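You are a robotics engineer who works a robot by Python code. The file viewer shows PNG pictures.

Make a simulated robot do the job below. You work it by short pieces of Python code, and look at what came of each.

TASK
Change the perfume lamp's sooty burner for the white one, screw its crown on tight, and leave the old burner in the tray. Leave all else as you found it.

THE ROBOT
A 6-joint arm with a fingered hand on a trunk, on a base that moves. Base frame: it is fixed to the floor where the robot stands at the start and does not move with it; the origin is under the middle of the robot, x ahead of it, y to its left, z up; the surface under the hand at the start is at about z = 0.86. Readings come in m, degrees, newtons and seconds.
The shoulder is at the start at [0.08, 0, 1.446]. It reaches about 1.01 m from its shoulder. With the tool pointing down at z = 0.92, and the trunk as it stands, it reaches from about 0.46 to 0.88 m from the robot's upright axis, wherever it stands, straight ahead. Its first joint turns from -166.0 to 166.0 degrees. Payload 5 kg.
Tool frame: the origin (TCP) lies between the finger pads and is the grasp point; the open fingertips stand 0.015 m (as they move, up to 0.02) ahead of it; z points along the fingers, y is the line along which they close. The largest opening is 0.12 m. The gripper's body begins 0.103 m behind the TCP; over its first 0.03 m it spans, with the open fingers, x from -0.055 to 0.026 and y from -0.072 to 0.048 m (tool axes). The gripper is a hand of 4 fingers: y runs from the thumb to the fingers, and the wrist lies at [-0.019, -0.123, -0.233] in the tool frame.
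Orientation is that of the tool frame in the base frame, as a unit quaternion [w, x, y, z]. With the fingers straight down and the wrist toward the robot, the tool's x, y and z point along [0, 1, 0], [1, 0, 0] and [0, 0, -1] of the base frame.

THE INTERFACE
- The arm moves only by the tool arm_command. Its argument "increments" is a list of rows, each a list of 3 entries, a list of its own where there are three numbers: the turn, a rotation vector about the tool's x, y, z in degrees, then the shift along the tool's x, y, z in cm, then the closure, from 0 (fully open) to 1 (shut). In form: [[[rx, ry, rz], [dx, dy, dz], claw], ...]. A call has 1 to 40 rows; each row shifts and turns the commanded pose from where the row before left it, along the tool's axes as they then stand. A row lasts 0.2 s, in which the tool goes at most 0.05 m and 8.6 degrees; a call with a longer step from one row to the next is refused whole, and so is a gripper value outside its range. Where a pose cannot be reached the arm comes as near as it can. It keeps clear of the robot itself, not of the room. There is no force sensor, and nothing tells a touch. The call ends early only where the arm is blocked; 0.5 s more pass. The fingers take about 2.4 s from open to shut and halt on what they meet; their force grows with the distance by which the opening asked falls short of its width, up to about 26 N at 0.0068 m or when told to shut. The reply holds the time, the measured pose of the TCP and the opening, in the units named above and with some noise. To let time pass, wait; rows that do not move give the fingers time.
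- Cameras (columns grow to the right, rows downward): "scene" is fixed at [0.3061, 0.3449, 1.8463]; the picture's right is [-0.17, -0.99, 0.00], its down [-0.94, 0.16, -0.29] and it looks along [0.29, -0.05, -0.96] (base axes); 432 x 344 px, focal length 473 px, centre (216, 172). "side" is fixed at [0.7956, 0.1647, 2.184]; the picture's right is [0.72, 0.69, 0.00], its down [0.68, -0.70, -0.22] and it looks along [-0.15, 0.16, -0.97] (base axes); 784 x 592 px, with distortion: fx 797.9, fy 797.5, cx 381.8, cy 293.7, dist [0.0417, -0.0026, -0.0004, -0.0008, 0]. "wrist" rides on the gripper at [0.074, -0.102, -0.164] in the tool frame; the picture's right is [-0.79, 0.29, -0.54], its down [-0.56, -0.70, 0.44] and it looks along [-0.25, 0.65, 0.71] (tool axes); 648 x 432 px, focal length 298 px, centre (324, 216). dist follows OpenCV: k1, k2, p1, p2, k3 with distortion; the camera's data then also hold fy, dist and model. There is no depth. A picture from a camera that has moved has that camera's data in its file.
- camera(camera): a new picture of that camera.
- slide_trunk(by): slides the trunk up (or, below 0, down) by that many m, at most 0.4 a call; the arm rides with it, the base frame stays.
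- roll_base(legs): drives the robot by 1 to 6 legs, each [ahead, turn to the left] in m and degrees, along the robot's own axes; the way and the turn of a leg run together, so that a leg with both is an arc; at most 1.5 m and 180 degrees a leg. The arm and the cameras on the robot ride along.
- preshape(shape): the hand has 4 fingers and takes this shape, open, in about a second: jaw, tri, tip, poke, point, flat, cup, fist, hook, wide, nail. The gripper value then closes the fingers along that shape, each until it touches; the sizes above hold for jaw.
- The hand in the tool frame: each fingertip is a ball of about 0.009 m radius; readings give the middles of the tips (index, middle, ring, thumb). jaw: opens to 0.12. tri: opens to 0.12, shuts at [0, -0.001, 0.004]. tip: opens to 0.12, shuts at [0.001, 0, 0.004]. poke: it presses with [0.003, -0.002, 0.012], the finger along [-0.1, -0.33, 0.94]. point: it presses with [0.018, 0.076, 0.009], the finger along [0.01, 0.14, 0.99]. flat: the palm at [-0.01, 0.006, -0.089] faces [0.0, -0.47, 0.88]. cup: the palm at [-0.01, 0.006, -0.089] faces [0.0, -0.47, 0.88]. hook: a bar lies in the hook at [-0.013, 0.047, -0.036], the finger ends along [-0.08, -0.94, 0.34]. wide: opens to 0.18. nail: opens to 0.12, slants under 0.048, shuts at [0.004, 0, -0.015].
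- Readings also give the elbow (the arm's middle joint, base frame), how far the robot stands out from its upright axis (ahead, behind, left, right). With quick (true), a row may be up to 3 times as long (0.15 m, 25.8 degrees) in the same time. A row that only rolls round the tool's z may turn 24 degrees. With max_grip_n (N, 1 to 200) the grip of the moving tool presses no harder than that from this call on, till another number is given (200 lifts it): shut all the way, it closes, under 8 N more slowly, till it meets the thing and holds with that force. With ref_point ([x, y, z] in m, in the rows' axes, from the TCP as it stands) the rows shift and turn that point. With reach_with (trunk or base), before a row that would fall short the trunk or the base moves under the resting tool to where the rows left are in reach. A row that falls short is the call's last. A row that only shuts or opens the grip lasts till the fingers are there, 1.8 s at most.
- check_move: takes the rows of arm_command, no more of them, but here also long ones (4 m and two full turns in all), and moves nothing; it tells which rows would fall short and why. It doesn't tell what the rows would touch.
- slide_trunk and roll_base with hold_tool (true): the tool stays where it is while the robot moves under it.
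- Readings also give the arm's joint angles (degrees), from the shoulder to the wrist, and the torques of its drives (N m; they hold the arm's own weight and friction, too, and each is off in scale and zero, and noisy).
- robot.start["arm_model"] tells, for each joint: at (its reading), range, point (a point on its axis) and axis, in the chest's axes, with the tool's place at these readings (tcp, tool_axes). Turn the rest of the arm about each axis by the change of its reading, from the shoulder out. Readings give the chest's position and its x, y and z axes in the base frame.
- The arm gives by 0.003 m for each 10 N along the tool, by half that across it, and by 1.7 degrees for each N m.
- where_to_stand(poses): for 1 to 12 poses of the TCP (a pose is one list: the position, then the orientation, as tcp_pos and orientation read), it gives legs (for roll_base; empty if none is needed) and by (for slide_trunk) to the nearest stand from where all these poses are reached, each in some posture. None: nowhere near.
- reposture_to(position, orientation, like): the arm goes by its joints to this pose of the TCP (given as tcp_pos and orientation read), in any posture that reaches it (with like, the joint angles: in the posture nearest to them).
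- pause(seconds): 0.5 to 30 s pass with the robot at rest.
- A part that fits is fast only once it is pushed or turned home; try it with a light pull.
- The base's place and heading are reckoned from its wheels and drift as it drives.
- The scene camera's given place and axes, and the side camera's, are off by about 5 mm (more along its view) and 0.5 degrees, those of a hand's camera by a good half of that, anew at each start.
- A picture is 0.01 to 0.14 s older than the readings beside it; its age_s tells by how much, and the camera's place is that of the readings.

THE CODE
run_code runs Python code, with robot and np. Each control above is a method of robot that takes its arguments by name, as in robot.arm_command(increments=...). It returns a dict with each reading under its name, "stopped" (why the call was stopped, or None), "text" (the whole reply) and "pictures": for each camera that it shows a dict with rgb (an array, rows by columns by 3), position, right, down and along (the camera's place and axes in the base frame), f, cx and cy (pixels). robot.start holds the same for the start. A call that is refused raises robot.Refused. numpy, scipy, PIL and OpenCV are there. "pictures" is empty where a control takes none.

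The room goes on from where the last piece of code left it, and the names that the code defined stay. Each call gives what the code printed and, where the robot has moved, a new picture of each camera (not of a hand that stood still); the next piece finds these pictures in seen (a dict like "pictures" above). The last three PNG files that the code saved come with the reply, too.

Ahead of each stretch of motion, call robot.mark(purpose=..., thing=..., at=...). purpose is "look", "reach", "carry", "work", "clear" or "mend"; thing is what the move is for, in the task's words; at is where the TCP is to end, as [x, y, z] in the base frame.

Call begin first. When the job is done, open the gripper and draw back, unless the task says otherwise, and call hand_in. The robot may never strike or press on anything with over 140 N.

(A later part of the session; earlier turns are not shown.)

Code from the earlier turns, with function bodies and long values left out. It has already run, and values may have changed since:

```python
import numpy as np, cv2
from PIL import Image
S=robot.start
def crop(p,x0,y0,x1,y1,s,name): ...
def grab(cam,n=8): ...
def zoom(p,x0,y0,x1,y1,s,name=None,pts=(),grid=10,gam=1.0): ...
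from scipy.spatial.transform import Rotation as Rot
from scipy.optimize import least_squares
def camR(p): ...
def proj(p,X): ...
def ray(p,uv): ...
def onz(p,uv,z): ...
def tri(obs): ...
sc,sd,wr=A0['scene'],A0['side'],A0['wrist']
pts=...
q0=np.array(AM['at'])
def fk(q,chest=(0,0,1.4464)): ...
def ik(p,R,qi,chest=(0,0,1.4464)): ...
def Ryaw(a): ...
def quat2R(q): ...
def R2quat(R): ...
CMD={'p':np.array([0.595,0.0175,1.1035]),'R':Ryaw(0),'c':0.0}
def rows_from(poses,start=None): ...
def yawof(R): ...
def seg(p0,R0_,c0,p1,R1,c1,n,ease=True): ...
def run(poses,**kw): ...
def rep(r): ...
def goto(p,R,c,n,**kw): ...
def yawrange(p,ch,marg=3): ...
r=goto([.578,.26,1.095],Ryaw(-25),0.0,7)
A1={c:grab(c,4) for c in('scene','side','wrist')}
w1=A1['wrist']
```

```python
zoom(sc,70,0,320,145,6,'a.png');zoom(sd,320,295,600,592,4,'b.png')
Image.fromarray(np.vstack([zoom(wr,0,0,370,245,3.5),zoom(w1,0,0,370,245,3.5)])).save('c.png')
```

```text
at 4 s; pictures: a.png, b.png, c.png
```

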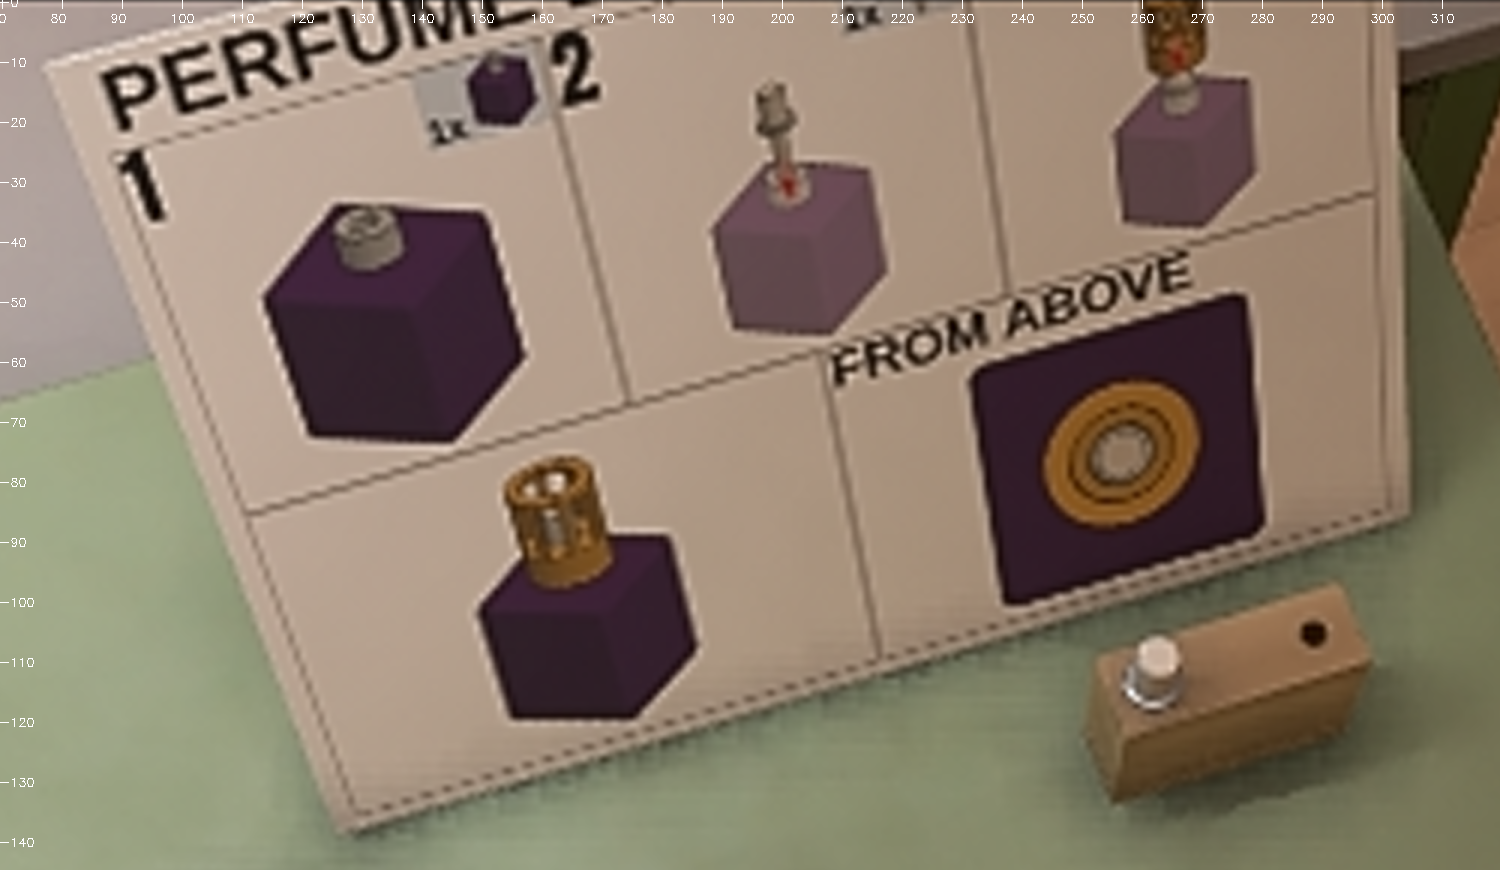

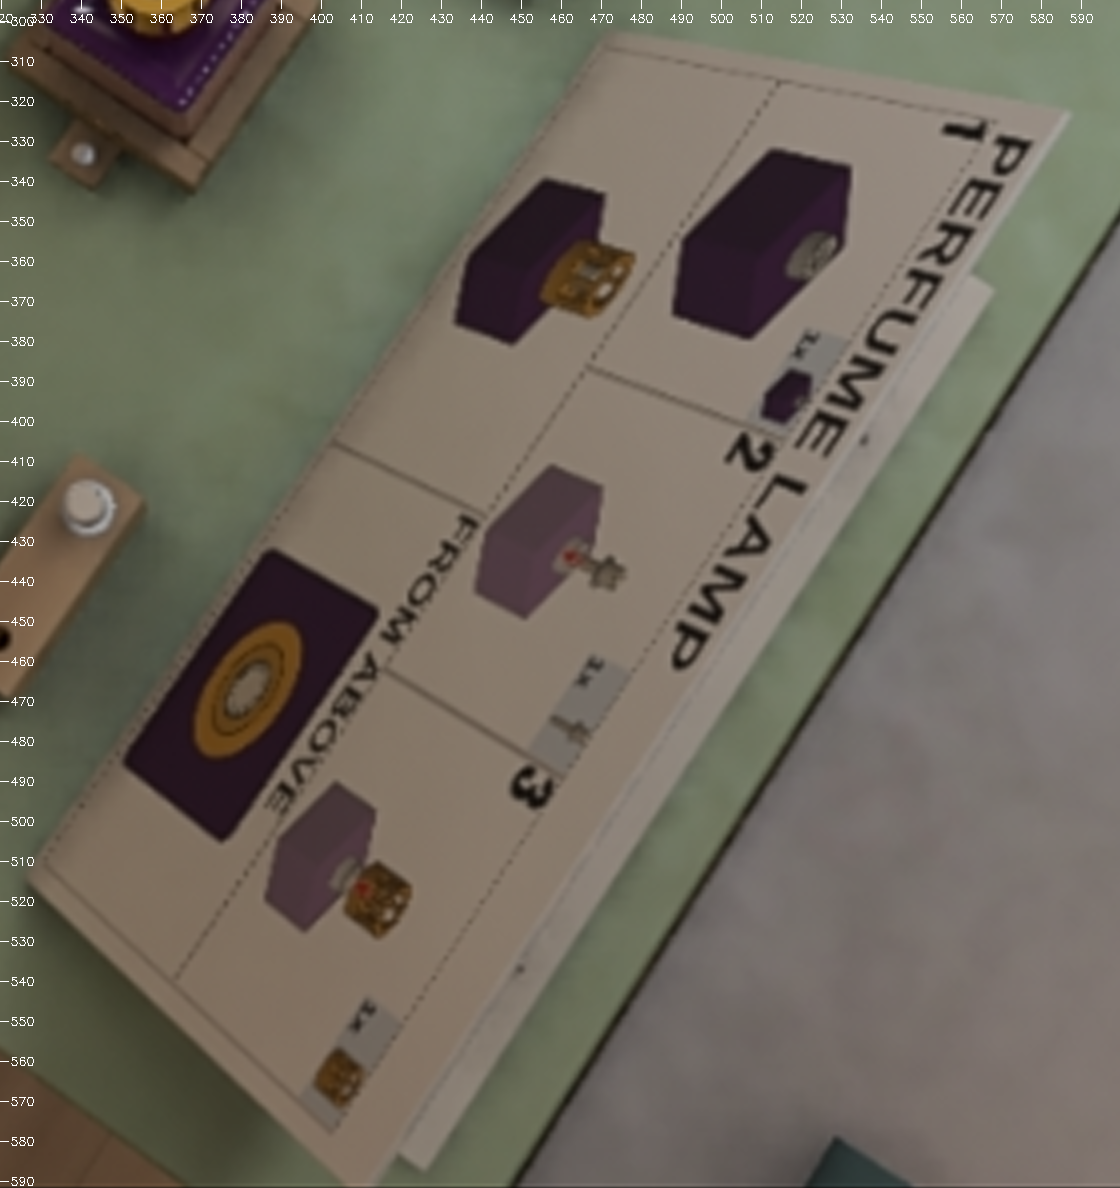

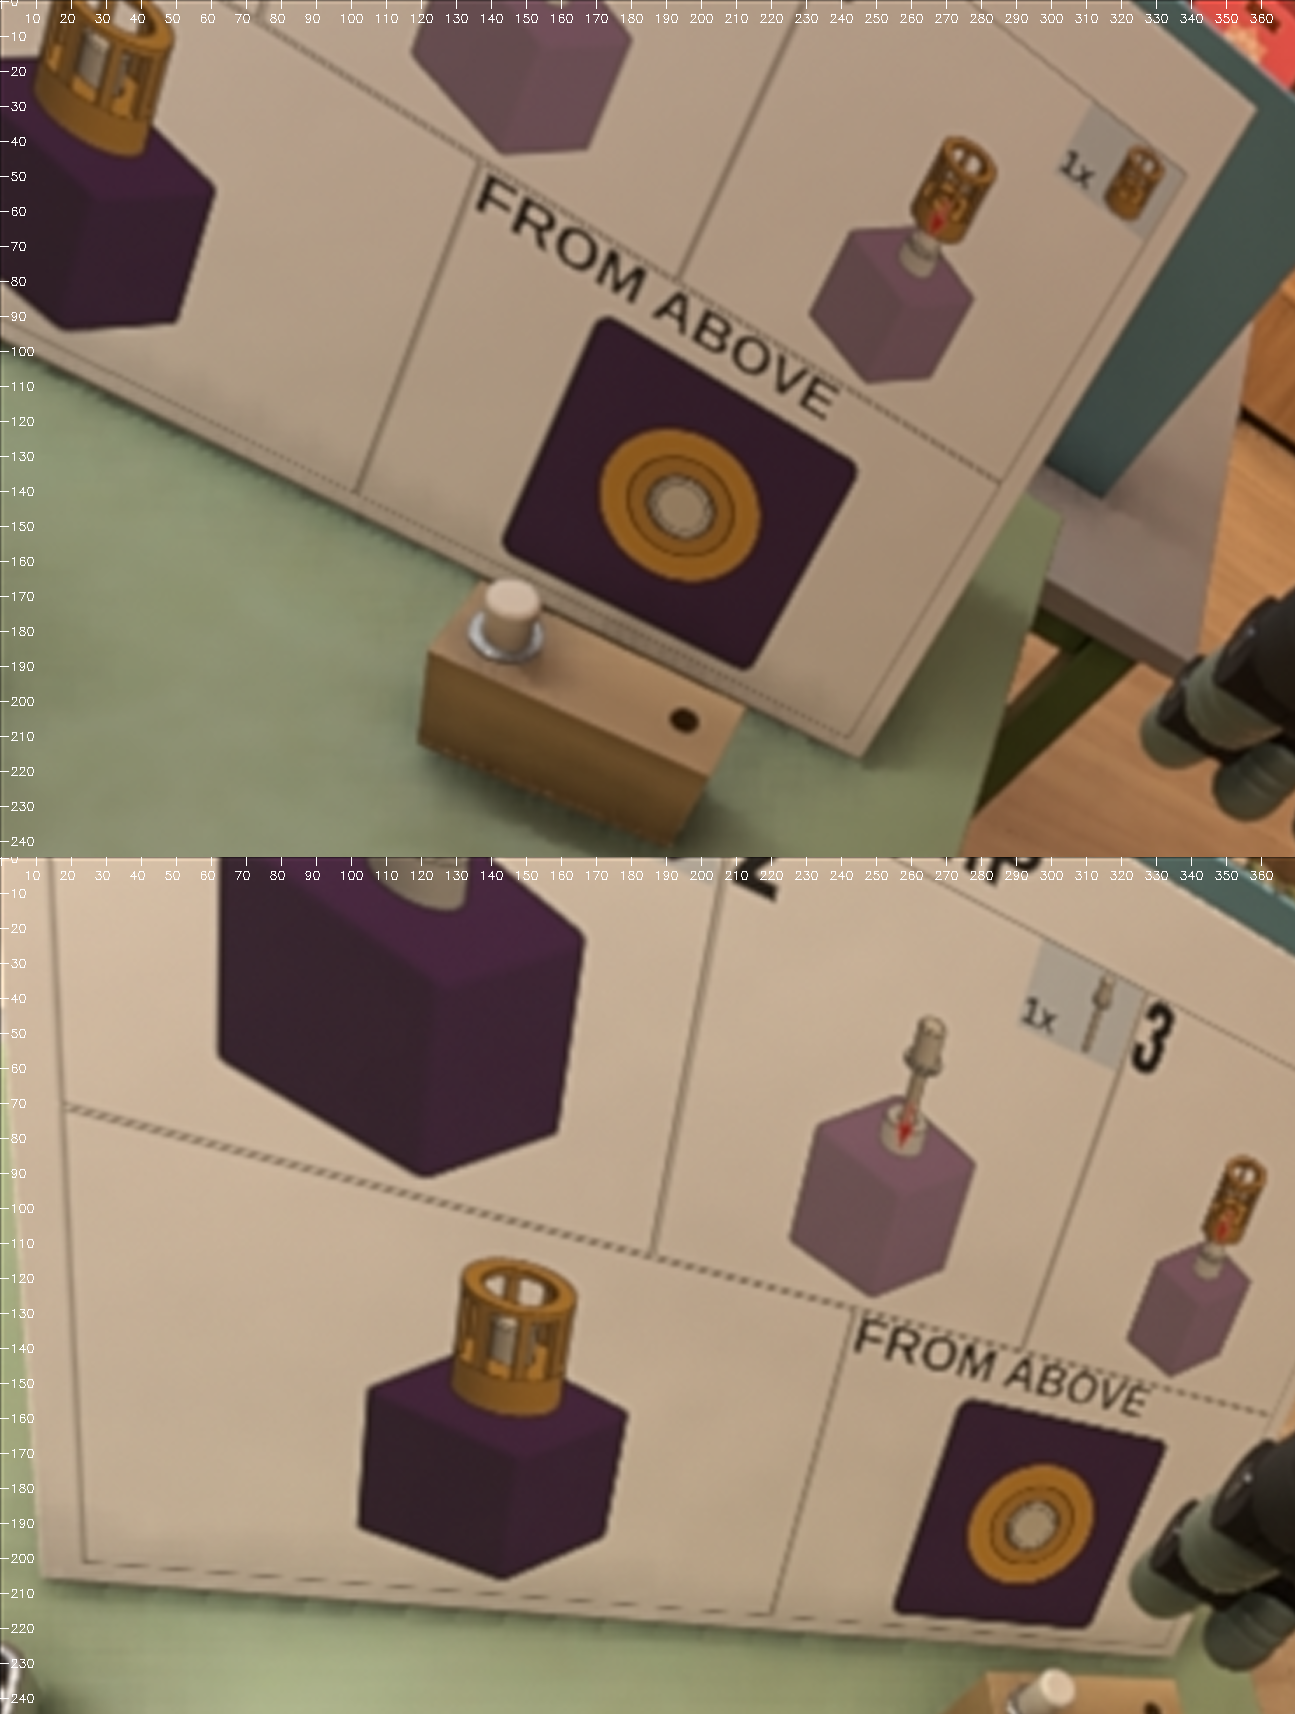

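```python
def z2(x0,y0,s,X,Y): return ((X+.5)/s+x0-.5,(Y+.5)/s+y0-.5)
a_=lambda X,Y:z2(70,0,6,X,Y); b_=lambda X,Y:z2(320,295,4,X,Y); c_=lambda X,Y:z2(0,0,3.5,X,Y); d_=lambda X,Y:z2(0,0,3.5,X,Y-857)
VIEWS={'sc':sc,'sd':sd,'w0':wr,'w1':w1}
POSE={'w0':(np.array(S['tcp_pos']),quat2R(S['orientation'])),'w1':(np.array(A1['r']['tcp_pos']),quat2R(A1['r']['orientation']))}
OBS={
'crown':{'sc':(191,167.3),'sd':(358.7,285.1),'w1':(146.5,316.2)},
'boltL':{'sc':(167.5,194.7),'sd':(380.8,276.2),'w1':(53.3,353.8)},
'boltR':{'sc':(220.4,177.8),'sd':(340.3,333),'w1':(191.4,333.4)},
'white':{'sc':(262.7,109),'sd':(340.6,419.7),'w0':(146,170.6),'w1':(301.8,236.7)},
'hole':{'sc':(288.5,105.2),'sd':(319,454.2),'w0':(195.2,205.3),'w1':(329,244)},
'b_nl':{'sc':(257,123),'sd':(339,408),'w0':(122,185.7),'w1':(284.7,254.6)},
'b_nr':{'sc':(298.3,109.8),'sd':(304.7,457),'w0':(202,221),'w1':(339.5,254.2)},
'ctr':{'sc':a_(1121,453),'sd':b_(247,689),'w0':c_(680,506),'w1':d_(1031,1524)},
'j1':{'sc':a_(247,515),'sd':b_(780,82),'w1':d_(64,1105)},
'j2':{'sc':a_(629,403),'sd':b_(588,367),'w1':d_(652,1254)},
'j3':{'sc':a_(880,659),'sd':b_(332,441),'w0':c_(357,491),'w1':d_(772,1614)},
'j4':{'sc':a_(1374,192),'sd':b_(174,979),'w0':c_(1001,483),'w1':d_(1272,1414)},
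'cbr':{'sc':a_(1410,514),'sd':b_(27,882),'w0':c_(861,757),'w1':(335.3,227.8)},
'red2':{'sc':a_(788,184),'sd':b_(571,556),'w1':d_(906,1131)},
'red3':{'sc':a_(1177,56),'sd':b_(363,889),'w0':c_(938,217),'w1':d_(1223,1226)},
'j5':{'sc':a_(358,814),'sd':b_(603,46),'w1':d_(85,1561)},
}
def adj(p,d):  # delta in camera axes
    q=dict(p);R=camR(p);q['position']=np.array(p['position'])+R.T@d[:3]
    R2=Rot.from_rotvec(d[3:]).as_matrix()@R;q['right'],q['down'],q['along']=R2;return q
def adjw(p,d,e):
    q=adj(p,d);q['position']=q['position']+e[:3];E=Rot.from_rotvec(e[3:]).as_matrix()
    for k in('right','down','along'):q[k]=E@q[k]
    return q
def BA(show=True,extra=None):
    global CAL,CV,XP
    names=list(OBS);wv=[k for k in VIEWS if k[0]=='w']
    X0=np.array([tri([(VIEWS[v],uv) for v,uv in OBS[n].items()])[0] for n in names])
    def unpack(x):
        cv={'sc':adj(sc,x[0:6]),'sd':adj(sd,x[6:12])}
        for i,k in enumerate(wv):cv[k]=adjw(VIEWS[k],x[12:18],x[18+6*i:24+6*i])
        return cv,x[18+6*len(wv):].reshape(-1,3)
    sig=np.r_[[.004,.004,.007],[np.radians(.4)]*3,[.004,.004,.007],[np.radians(.4)]*3,[.002,.002,.003],[np.radians(.25)]*3,([.0004]*3+[np.radians(.08)]*3)*len(wv)]
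    def f(x):
        cv,X=unpack(x);res=[x[:len(sig)]/sig]
        for n,P_ in zip(names,X):
            for v,uv in OBS[n].items():res.append((proj(cv[v],P_)-uv)/0.4)
        if extra: res.append(extra(cv,dict(zip(names,X)),x))
        return np.concatenate(res)
    r=least_squares(f,np.r_[np.zeros(len(sig)),X0.ravel()],x_scale=1e-3,loss='soft_l1',f_scale=2.)
    CV,X=unpack(r.x);CAL=r.x[:18];XP=dict(zip(names,X))
    C=np.linalg.inv(r.jac.T@r.jac);sdv=np.sqrt(np.diag(C))[len(sig):].reshape(-1,3)
    if show:
        print('cost',r.cost,'cal',np.round(r.x[:18].reshape(6,3)*np.array([1e3,57.3]*3)[:,None],2))
        for n,P_,s_ in zip(names,X,sdv):print(n,P_,np.round(s_*1e3,1),{v:np.round(proj(CV[v],P_)-uv,1).tolist() for v,uv in OBS[n].items()})
BA()
```

```text
cost 14.347710083030957 cal [[-1.86  3.2   0.71]
 [ 0.23  0.37  0.4 ]
 [ 0.11 -1.56  0.17]
 [-0.43 -0.13 -0.21]
 [-0.1  -1.01  0.59]
 [-0.03  0.06  0.11]]
crown [0.5682 0.3549 1.0029] [2.  1.9 3.1] {'sc': [-0.1, 0.3], 'sd': [-0.3, 0.0], 'w1': [-0.0, -0.2]}
boltL [0.5587 0.4144 0.8672] [2.3 2.2 4.3] {'sc': [-0.1, 0.2], 'sd': [0.0, -0.1], 'w1': [0.1, -0.1]}
boltR [0.578  0.2966 0.8673] [2.2 2.1 3.7] {'sc': [0.1, 0.0], 'sd': [0.3, -0.1], 'w1': [0.1, 0.1]}
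white [0.6864 0.1918 0.9489] [1.9 1.9 3. ] {'sc': [-0.1, 0.2], 'sd': [0.1, 0.3], 'w0': [-0.1, -0.1], 'w1': [0.2, 0.2]}
hole [0.6967 0.1319 0.9254] [1.9 1.9 3.2] {'sc': [-0.0, 0.0], 'sd': [0.1, 0.1], 'w0': [-0.0, 0.0], 'w1': [0.1, 0.0]}
b_nl [0.6691 0.2043 0.9232] [1.9 1.9 3.1] {'sc': [0.1, -0.4], 'sd': [0.2, -0.2], 'w0': [0.0, 0.1], 'w1': [0.0, 0.1]}
b_nr [0.6835 0.1139 0.9252] [1.9 1.9 3.2] {'sc': [-0.3, -0.1], 'sd': [0.1, -0.2], 'w0': [0.1, 0.2], 'w1': [0.1, -0.0]}
ctr [0.7797 0.1851 0.9203] [1.9 1.9 3.4] {'sc': [-0.0, 0.2], 'sd': [0.4, -0.1], 'w0': [0.2, -0.0], 'w1': [0.2, 0.2]}
j1 [0.7709 0.4896 0.9849] [2.  2.  3.1] {'sc': [0.0, -0.1], 'sd': [0.1, -0.2], 'w1': [0.1, 0.0]}
j2 [0.7913 0.3572 0.9855] [1.8 1.8 3.1] {'sc': [0.2, 0.1], 'sd': [-0.1, 0.1], 'w1': [-0.1, -0.1]}
j3 [0.7358 0.2804 0.8716] [2.  2.  3.5] {'sc': [0.1, -0.2], 'sd': [-0.1, 0.2], 'w0': [-0.2, 0.0], 'w1': [-0.1, -0.0]}
j4 [0.8313 0.0916 0.9853] [1.8 1.8 3.2] {'sc': [-0.1, 0.1], 'sd': [-0.3, 0.5], 'w0': [-0.4, -0.3], 'w1': [0.1, 0.1]}
cbr [0.7664 0.0708 0.8636] [2.  2.  3.7] {'sc': [0.0, -0.1], 'sd': [-0.4, -0.2], 'w0': [0.3, -0.0], 'w1': [-0.6, -0.2]}
red2 [0.8319 0.2948 1.0388] [1.7 1.7 3. ] {'sc': [0.2, 0.1], 'sd': [-0.2, 0.1], 'w1': [-0.3, -0.2]}
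red3 [0.8558 0.1626 1.0453] [1.7 1.7 3. ] {'sc': [-0.1, -0.3], 'sd': [0.3, -0.4], 'w0': [0.2, 0.2], 'w1': [0.2, 0.2]}
j5 [0.7047 0.4796 0.8721] [2.1 2.2 3.7] {'sc': [-0.0, -0.0], 'sd': [-0.1, 0.1], 'w1': [-0.0, -0.0]}
at 4 s; pictures: none, as the robot has not moved
```

```python
ps=seg(CMD['p'],CMD['R'],0,np.array([.568,.355,1.035]),Ryaw(-50),0.35,5)
print(robot.check_move(increments=rows_from(ps))['text'])
r=run(ps)
A2={c:grab(c,4) for c in('scene','side','wrist')};A2['r']=r
def wcam(p): return adj(p,CAL[12:18])
w2=A2['wrist']
for n in XP: print(n,proj(wcam(w2),XP[n]))
zoom(w2,190,230,400,410,6,'a.png',pts=[proj(wcam(w2),XP[n]) for n in XP]);
```

```text
every row is in reach
fingertips at the last pose, as now bent (base frame): [[0.62, 0.31, 1.031], [0.604, 0.295, 1.03], [0.537, 0.341, 1.1], [0.523, 0.409, 1.032]]
t 5.7 stop None tcp [0.5659, 0.3551, 1.0363] err mm [-2.1  0.1  1.3] yaw -50.0 rot err [-0.32 -0.12 -0.01] w 0.0813
  tips [[0.0107, 0.0503, 0.0053], [-0.0128, 0.0483, 0.005], [-0.033, -0.0081, -0.0649], [-0.0005, -0.0494, 0.0037]]
  q [-48.2, 33.0, 0.0, 77.4, -40.0, -111.1, 83.5] tau [0.98, 23.58, -0.24, 8.53, -1.34, 0.29, -0.04] chest [0.0005, 0.0015, 1.5062]
crown [297.699 290.277]
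boltL [182.3815 360.1312]
boltR [278.2239 296.3687]
white [338.2176 177.0881]
hole [353.4883 176.1979]
b_nl [326.4241 198.8864]
b_nr [364.6687 182.4318]
ctr [303.2124 134.1182]
j1 [-1.0658 78.2193]
j2 [194.3361  79.5706]
j3 [244.7648 182.6412]
j4 [355.6986  81.8479]
cbr [338.1504 159.7259]
red2 [256.6352  15.6961]
red3 [340.3681  25.4414]
j5 [ 56.6669 234.3986]
at 6 s; pictures: scene, wrist, side, a.png
```

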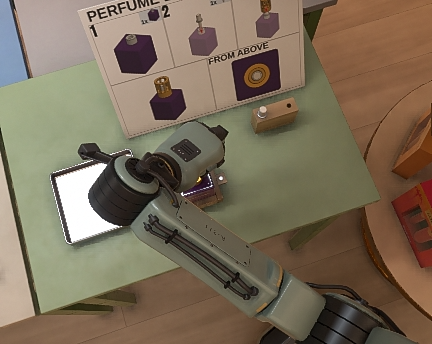

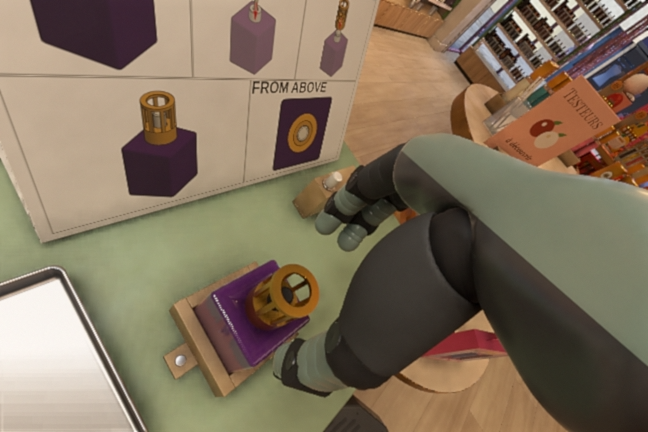

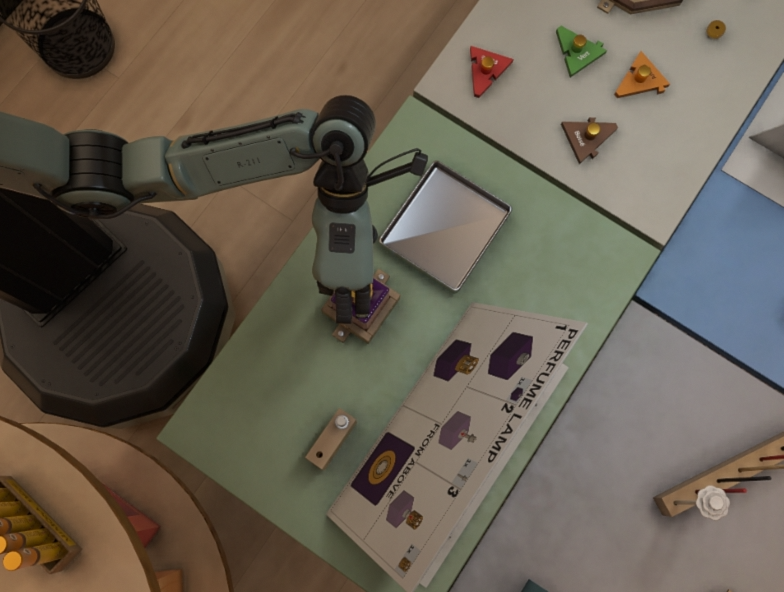

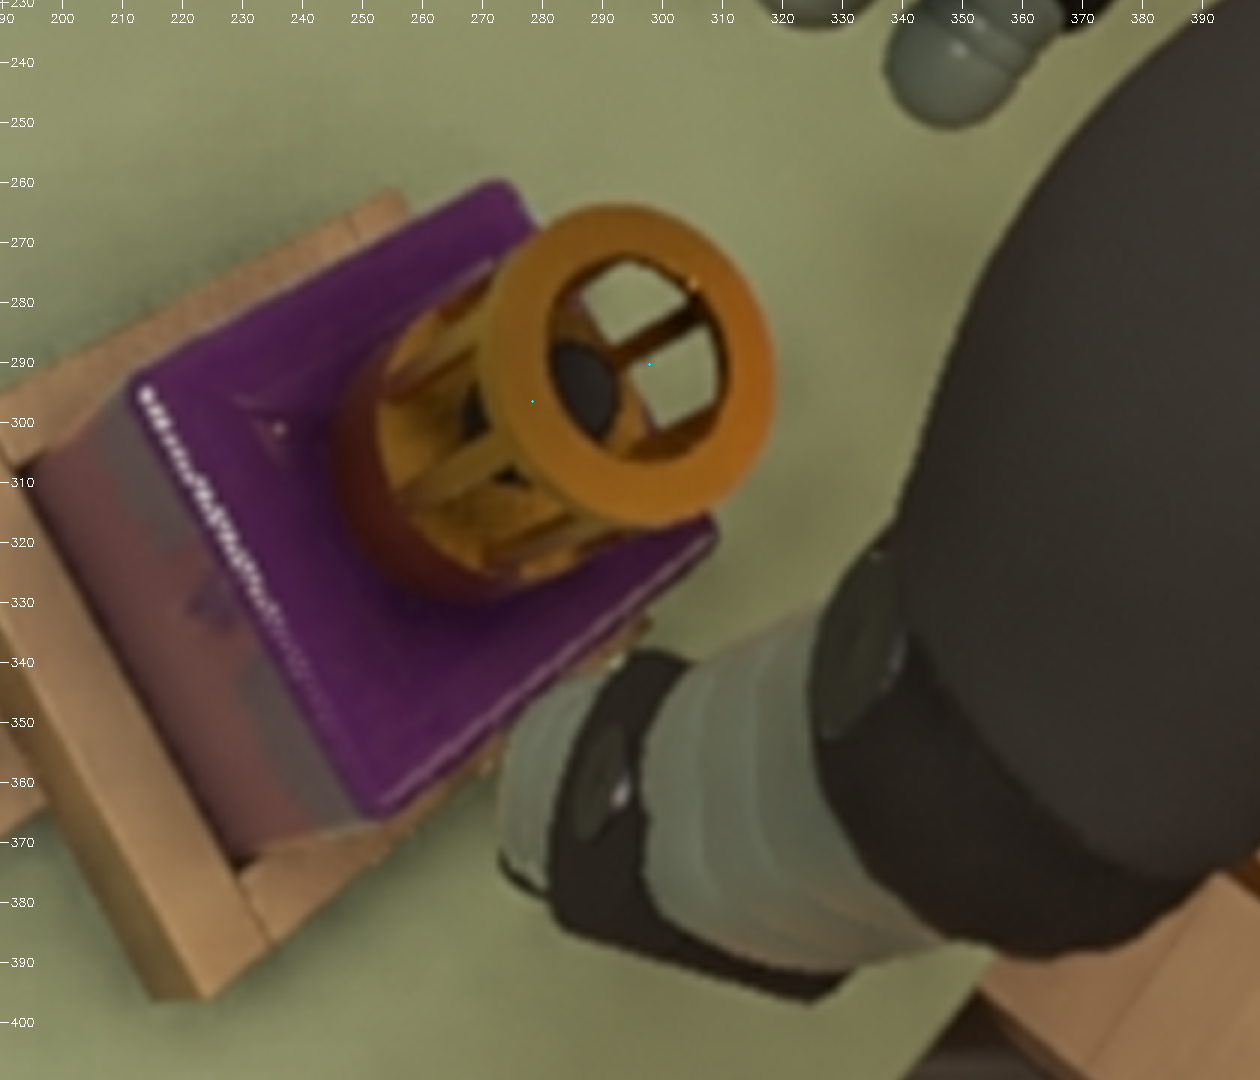

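```python
zoom(w2,0,0,370,260,4,'a.png');zoom(w2,160,255,330,385,9,'b.png',gam=.6);
```

```text
at 6 s; pictures: a.png, b.png
```

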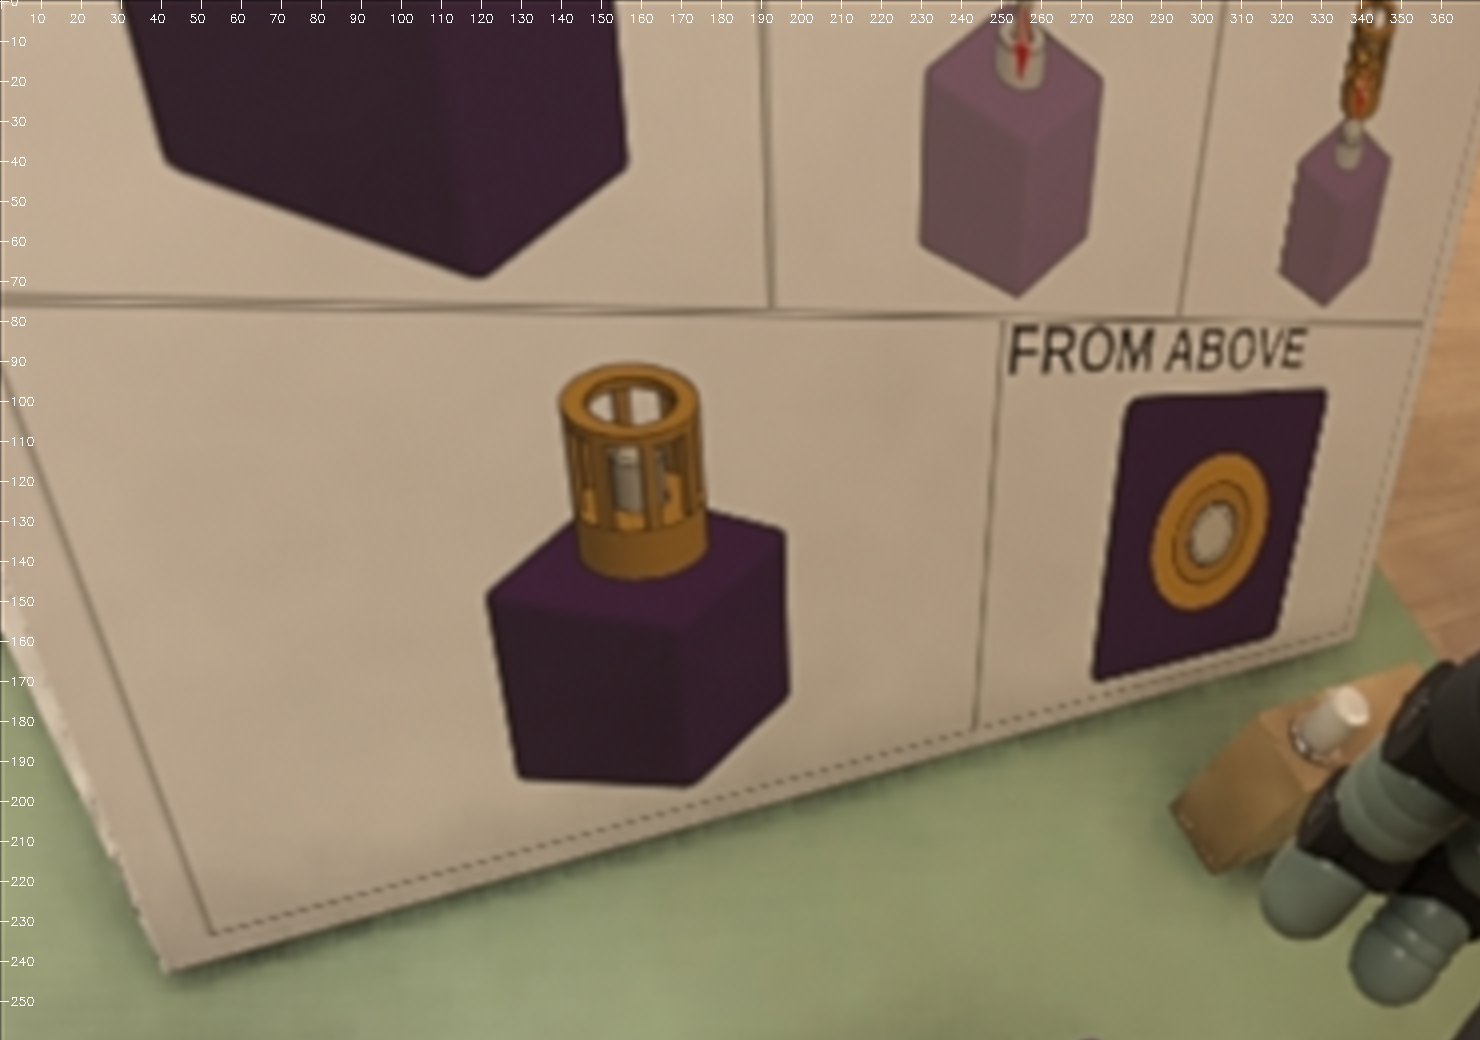

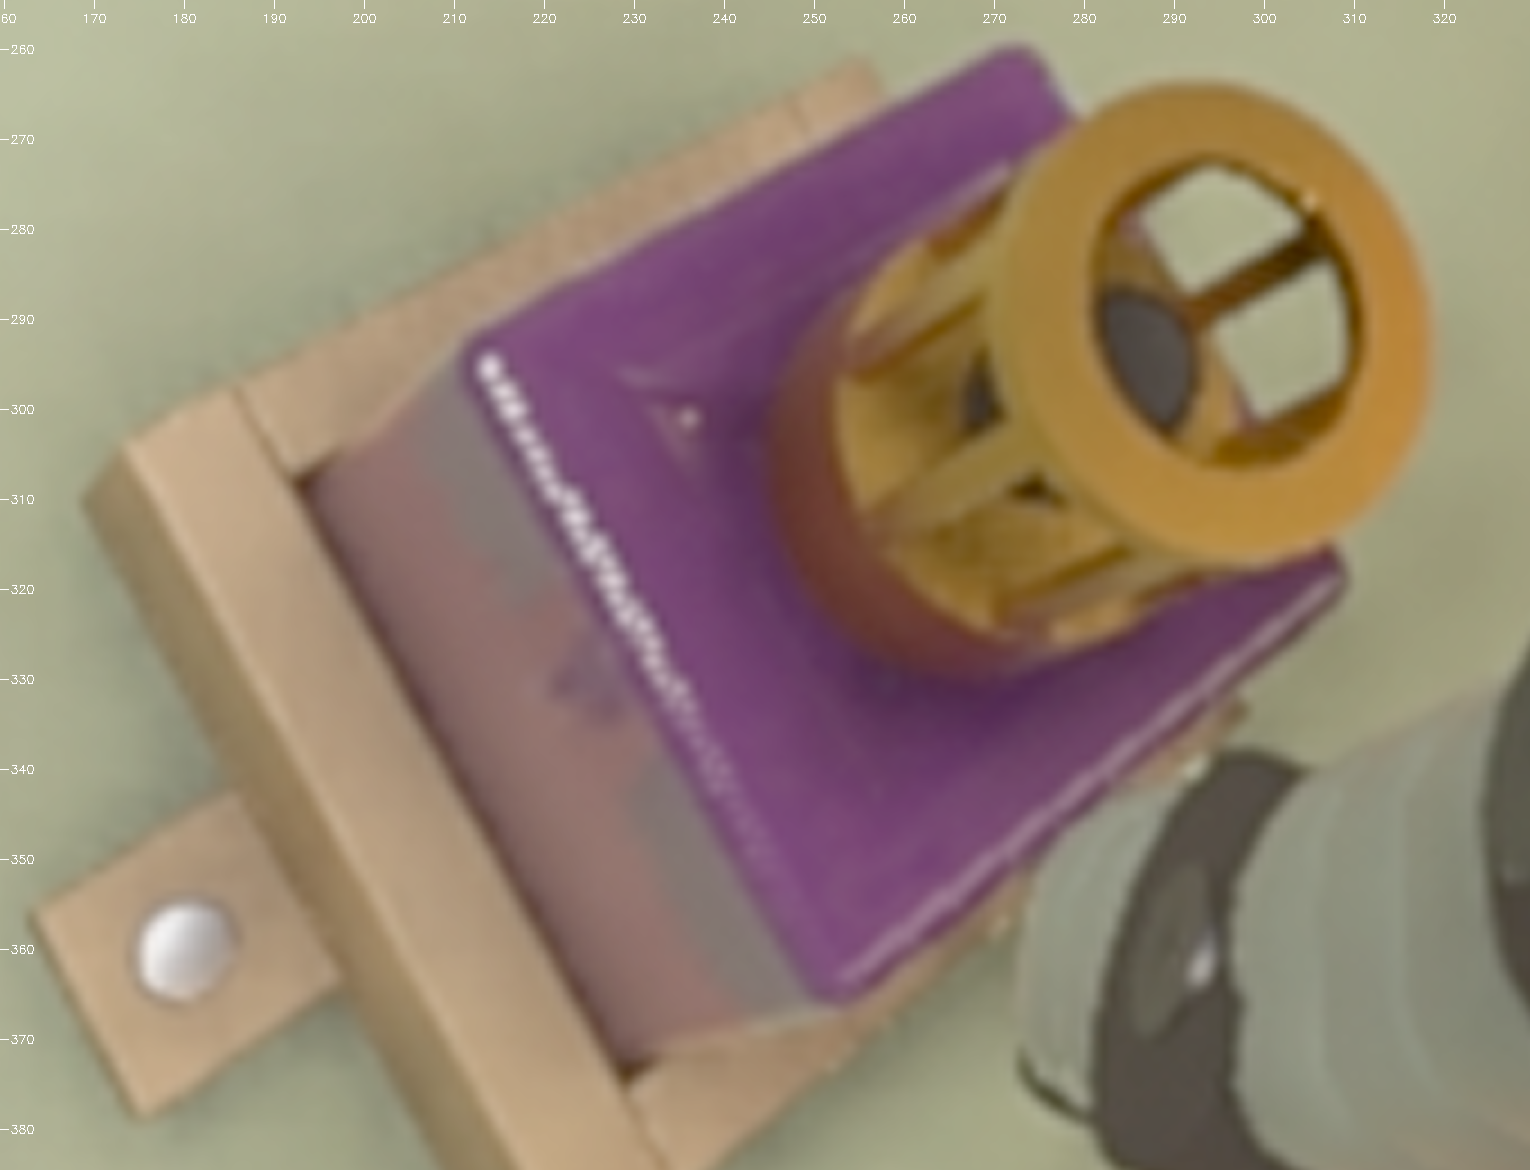

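```python
VIEWS['w2']=w2
e_=lambda X,Y:z2(0,0,4,X,Y); f_=lambda X,Y:z2(160,255,9,X,Y)
for n,uv in {'crown':f_(1229,309),'boltL':f_(184,950),'white':e_(1351,706),'ctr':e_(1211,533),'j2':e_(771,311),'j3':e_(975,730),'j4':e_(1423,324),'cbr':e_(1352,637),'red2':e_(1021,60),'red3':e_(1359,99),'j5':e_(213,935)}.items(): OBS[n]['w2']=uv
BA()
def ring(p,c,r,z,n=60):
    t=np.linspace(0,2*np.pi,n,endpoint=False);return list(proj(p,np.c_[c[0]+r*np.cos(t),c[1]+r*np.sin(t),np.full(n,z)]))
c=XP['crown'];p=CV['w2']
pp=ring(p,c,.02,c[2])+ring(p,c,.0125,c[2])+ring(p,c,.02,.965)+ring(p,c,.02,.946)
zoom(w2,230,250,330,345,12,'b.png',gam=.6,pts=pp);
for uv in [f_(455,345),f_(1022,36),f_(1358,580),f_(832,1018)]:print(onz(p,uv,.942))
```

```text
cost 19.729702283140384 cal [[-1.27  2.04  2.05]
 [ 0.16  0.42  0.34]
 [-0.39 -1.01  0.8 ]
 [-0.37 -0.23 -0.27]
 [ 0.3  -2.27  2.5 ]
 [-0.05  0.08  0.04]]
crown [0.5707 0.3546 1.0032] [1.6 1.4 2.8] {'sc': [-0.0, 0.2], 'sd': [-0.4, 0.1], 'w1': [-0.0, -0.4], 'w2': [0.0, 0.2]}
boltL [0.5613 0.4143 0.8662] [1.8 1.6 3.6] {'sc': [-0.1, 0.3], 'sd': [-0.1, -0.1], 'w1': [-0.0, 0.1], 'w2': [-0.0, -0.2]}
boltR [0.5805 0.2965 0.8672] [1.7 1.5 3.8] {'sc': [0.2, 0.0], 'sd': [0.2, -0.1], 'w1': [0.0, 0.0]}
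white [0.6887 0.1916 0.949 ] [1.4 1.3 3.1] {'sc': [-0.1, 0.2], 'sd': [0.1, 0.4], 'w0': [-0.1, -0.2], 'w1': [0.3, 0.2], 'w2': [-0.1, 0.1]}
hole [0.6989 0.1318 0.9254] [1.4 1.4 3.3] {'sc': [-0.1, 0.0], 'sd': [0.1, 0.1], 'w0': [-0.1, 0.0], 'w1': [0.1, 0.0]}
b_nl [0.6714 0.2041 0.9232] [1.4 1.4 3.2] {'sc': [0.1, -0.4], 'sd': [0.2, -0.2], 'w0': [-0.0, 0.2], 'w1': [0.0, 0.0]}
b_nr [0.6857 0.1139 0.9251] [1.5 1.4 3.3] {'sc': [-0.3, -0.1], 'sd': [0.1, -0.2], 'w0': [0.1, 0.2], 'w1': [0.1, -0.0]}
ctr [0.7819 0.1849 0.9206] [1.3 1.3 3.4] {'sc': [-0.0, 0.1], 'sd': [0.4, -0.2], 'w0': [0.2, -0.1], 'w1': [0.3, 0.1], 'w2': [-0.1, 0.2]}
j1 [0.7735 0.4892 0.985 ] [1.4 1.5 3.1] {'sc': [0.0, -0.1], 'sd': [0.1, -0.2], 'w1': [0.1, 0.1]}
j2 [0.7937 0.3568 0.9859] [1.2 1.2 3. ] {'sc': [0.2, -0.0], 'sd': [-0.0, 0.1], 'w1': [-0.1, -0.4], 'w2': [0.1, 0.2]}
j3 [0.7382 0.2802 0.8715] [1.3 1.3 3.5] {'sc': [0.1, -0.1], 'sd': [-0.1, 0.2], 'w0': [-0.2, 0.1], 'w1': [-0.2, 0.0], 'w2': [0.0, -0.2]}
j4 [0.8331 0.0915 0.9857] [1.3 1.4 3.3] {'sc': [-0.0, 0.1], 'sd': [-0.3, 0.4], 'w0': [-0.3, -0.5], 'w1': [0.3, 0.0], 'w2': [-0.2, 0.2]}
cbr [0.7685 0.0707 0.864 ] [1.5 1.6 3.7] {'sc': [0.1, -0.1], 'sd': [-0.4, -0.2], 'w0': [0.3, -0.1], 'w1': [-0.4, -0.2], 'w2': [-0.1, 0.1]}
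red2 [0.8341 0.2943 1.0384] [1.1 1.1 3. ] {'sc': [0.2, 0.2], 'sd': [-0.3, 0.2], 'w1': [-0.4, 0.1], 'w2': [0.0, -0.3]}
red3 [0.8577 0.1622 1.0452] [1.2 1.2 3.1] {'sc': [-0.1, -0.2], 'sd': [0.3, -0.4], 'w0': [0.1, 0.3], 'w1': [0.2, 0.2], 'w2': [0.0, -0.1]}
j5 [0.7079 0.4798 0.871 ] [1.5 1.5 3.6] {'sc': [-0.1, -0.0], 'sd': [0.2, 0.2], 'w1': [-0.2, -0.0], 'w2': [0.2, 0.1]}
[0.5994 0.3936 0.942 ]
[0.6106 0.326  0.942 ]
[0.5428 0.3139 0.942 ]
[0.5311 0.3826 0.942 ]
at 6 s; pictures: b.png
```

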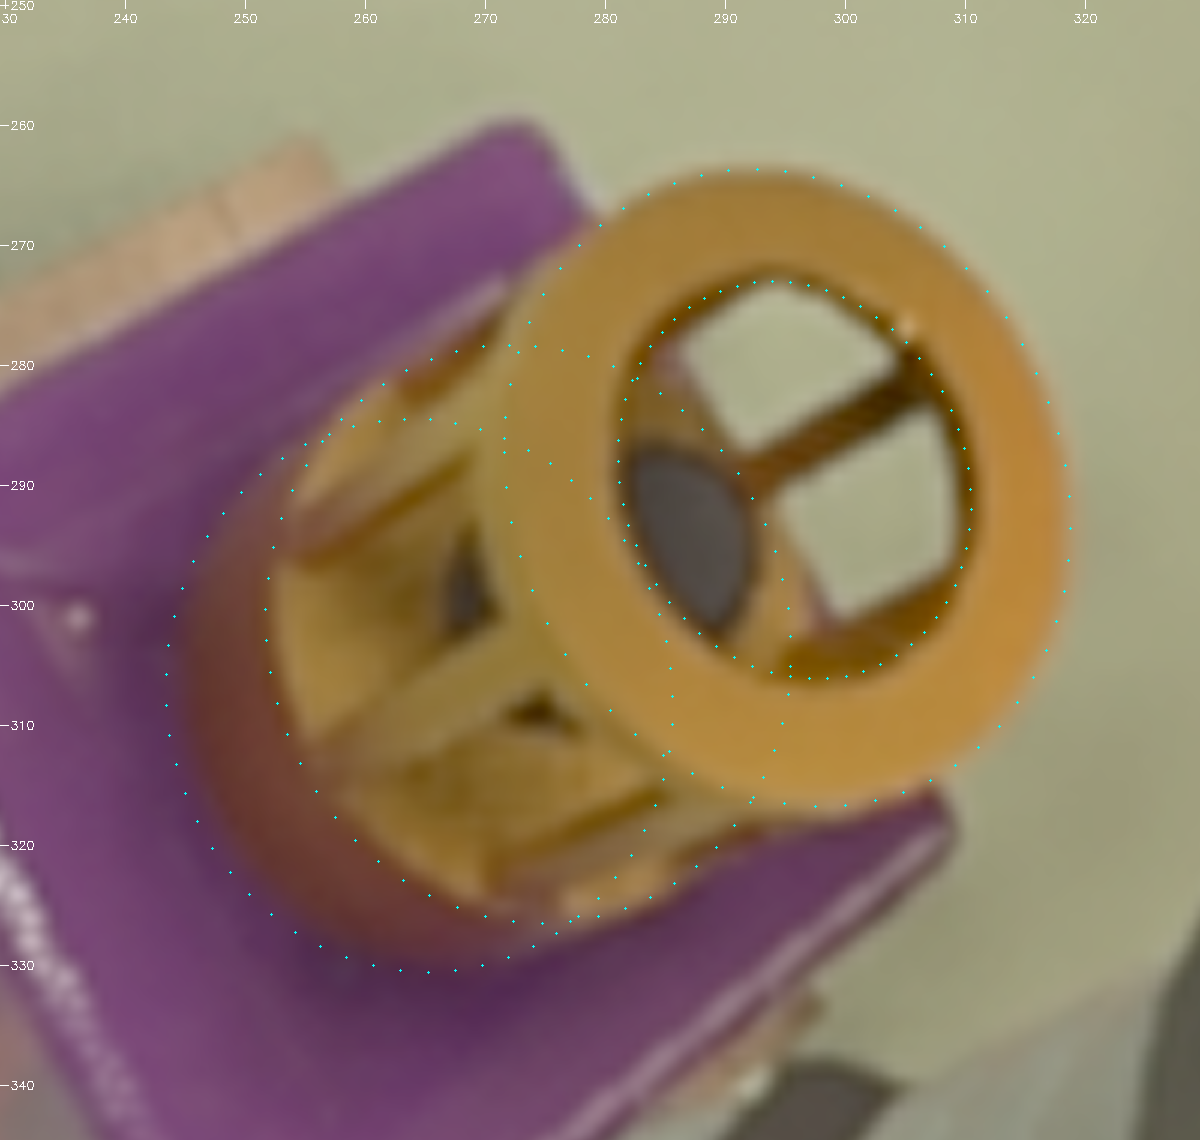

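```python
R=quat2R(A2['r']['orientation']);t=np.array(A2['r']['tcp_pos'])
for f in A2['r']['fingertips']:print(proj(CV['w2'],t+R@np.array(f)))
robot.mark(purpose='reach',thing="the lamp's crown",at=[.571,.3546,.965])
r=goto([.5715,.3546,.965],Ryaw(-50),0.45,5)
A3={c:grab(c,4) for c in('wrist',)};A3['r']=r
w3=A3['wrist'];p=wcam(w3)
pp=ring(p,c,.02,c[2])+ring(p,c,.02,.965)+ring(p,c,.02,.949)
R=quat2R(r['orientation']);t=np.array(r['tcp_pos'])
pp+=[tuple(proj(p,t+R@np.array(f)))+((255,0,0),) for f in r['fingertips']]
zoom(w3,250,190,410,350,7,'b.png',gam=.6,pts=pp);
```

```text
[326.3219 223.0861]
[349.1022 241.0365]
[434.4833 292.2176]
[293.9932 358.5578]
t 7.1 stop None tcp [0.5701, 0.3541, 0.9648] err mm [-1.4 -0.5 -0.2] yaw -49.9 rot err [-0.22 -0.08  0.13] w 0.0658
  tips [[0.0111, 0.043, 0.0049], [-0.0109, 0.0423, 0.0047], [-0.033, -0.0081, -0.0649], [0.0001, -0.0423, 0.0037]]
  q [-47.8, 31.8, 0.0, 67.4, -37.8, -102.1, 90.4] tau [0.89, 23.42, -0.21, 9.46, -1.5, 0.23, 0.06] chest [0.0003, 0.0013, 1.5062]
at 7 s; pictures: scene, wrist, side, b.png
```

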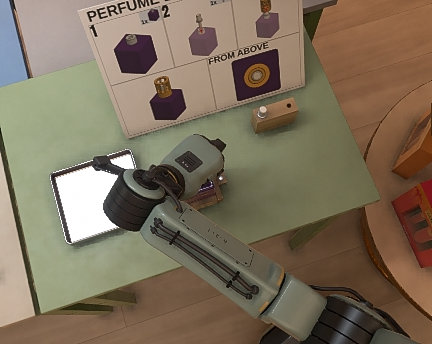

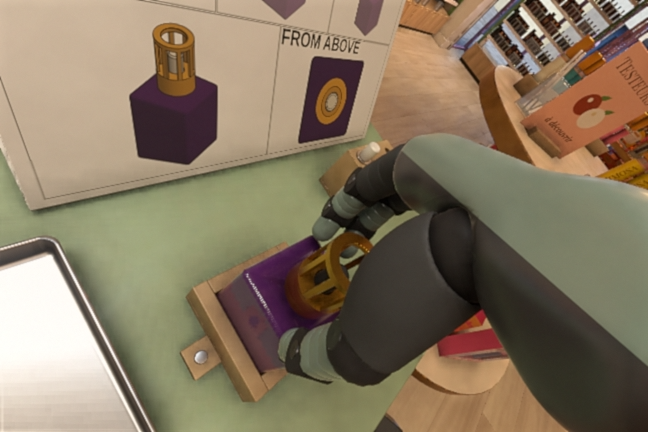

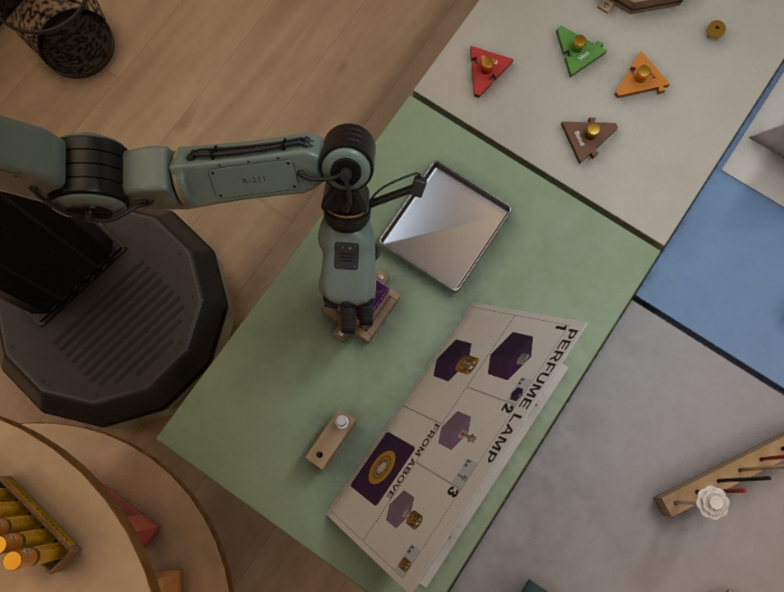

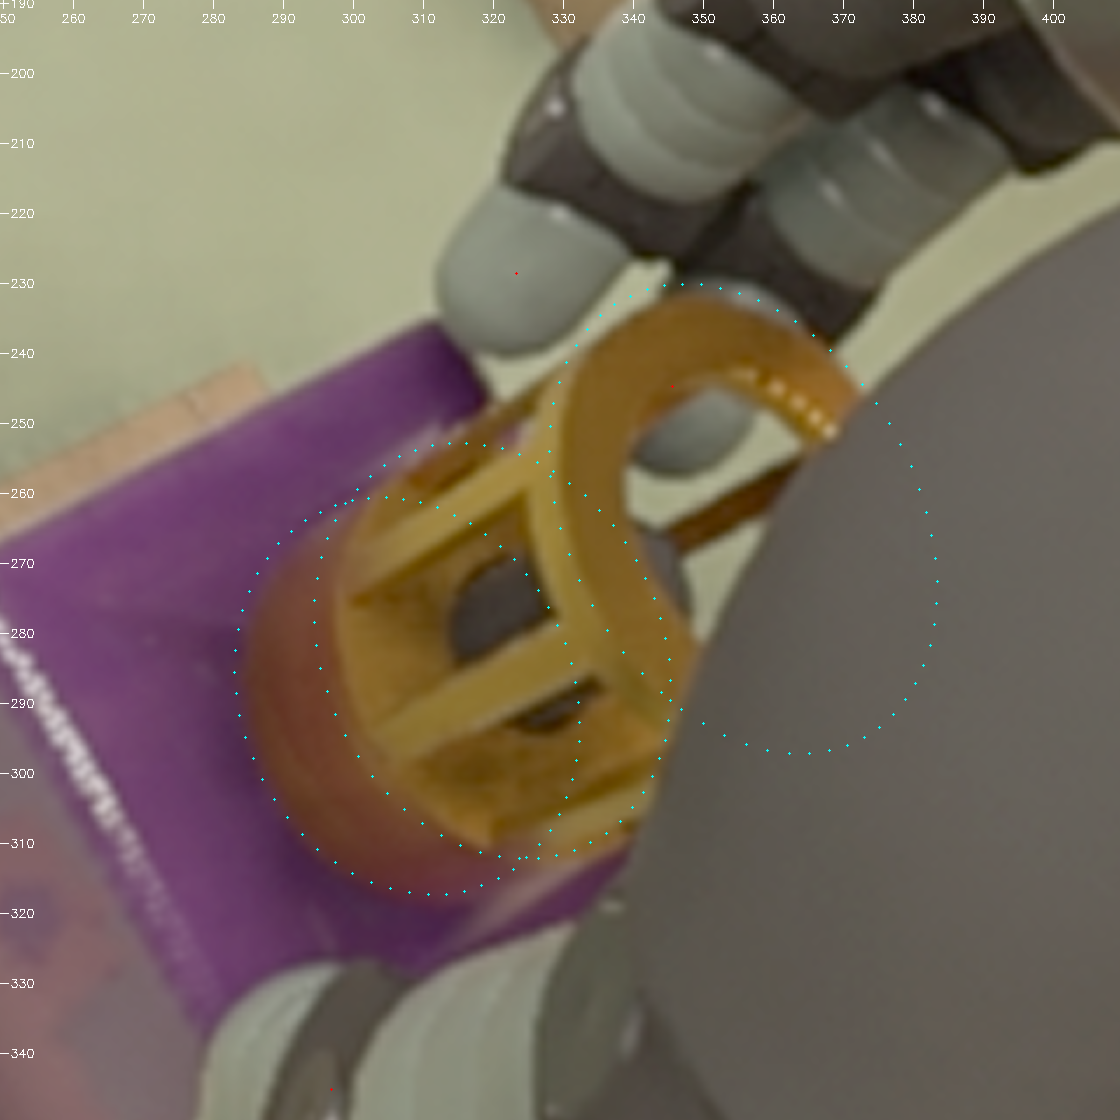

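```python
robot.mark(purpose='work',thing="unscrew the lamp's crown",at=[.571,.3546,.965])
r=run([(CMD['p'],CMD['R'],1.0)])
A4={c:grab(c,4) for c in('wrist',)};A4['r']=r
w4=A4['wrist'];p=wcam(w4)
pp=ring(p,c,.02,c[2])+ring(p,c,.02,.965)+ring(p,c,.02,.949)
R=quat2R(r['orientation']);t=np.array(r['tcp_pos'])
pp+=[tuple(proj(p,t+R@np.array(f)))+((255,0,0),) for f in r['fingertips']]
zoom(w4,250,190,410,350,7,'b.png',gam=.6,pts=pp);
def circ3(r):
    T=np.array(r['fingertips'])[[0,1,3],:2]
    A=2*(T[1:]-T[0]);b=(T[1:]**2).sum(1)-(T[0]**2).sum();cc=np.linalg.solve(A,b)
    R=quat2R(r['orientation']);return cc,np.linalg.norm(T[0]-cc),np.array(r['tcp_pos'])+R@np.r_[cc,.004]
print(circ3(r))
```

```text
t 9.2 stop None tcp [0.5705, 0.3539, 0.9649] err mm [-1.  -0.7 -0.1] yaw -49.9 rot err [-0.28 -0.23  0.13] w 0.0289
  tips [[0.0116, 0.024, 0.005], [-0.012, 0.024, 0.0044], [-0.0337, -0.008, -0.0715], [0.0008, -0.0264, 0.0027]]
  q [-47.8, 31.8, 0.0, 67.5, -37.9, -102.0, 90.4] tau [0.13, 23.73, 0.04, 8.99, -1.02, 0.14, -0.06] chest [0.0006, 0.0012, 1.5061]
(array([-0.0002,  0.0002]), np.float64(0.026590239117513226), array([0.5705, 0.3536, 0.9609]))
at 9 s; pictures: scene, wrist, side, b.png
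```

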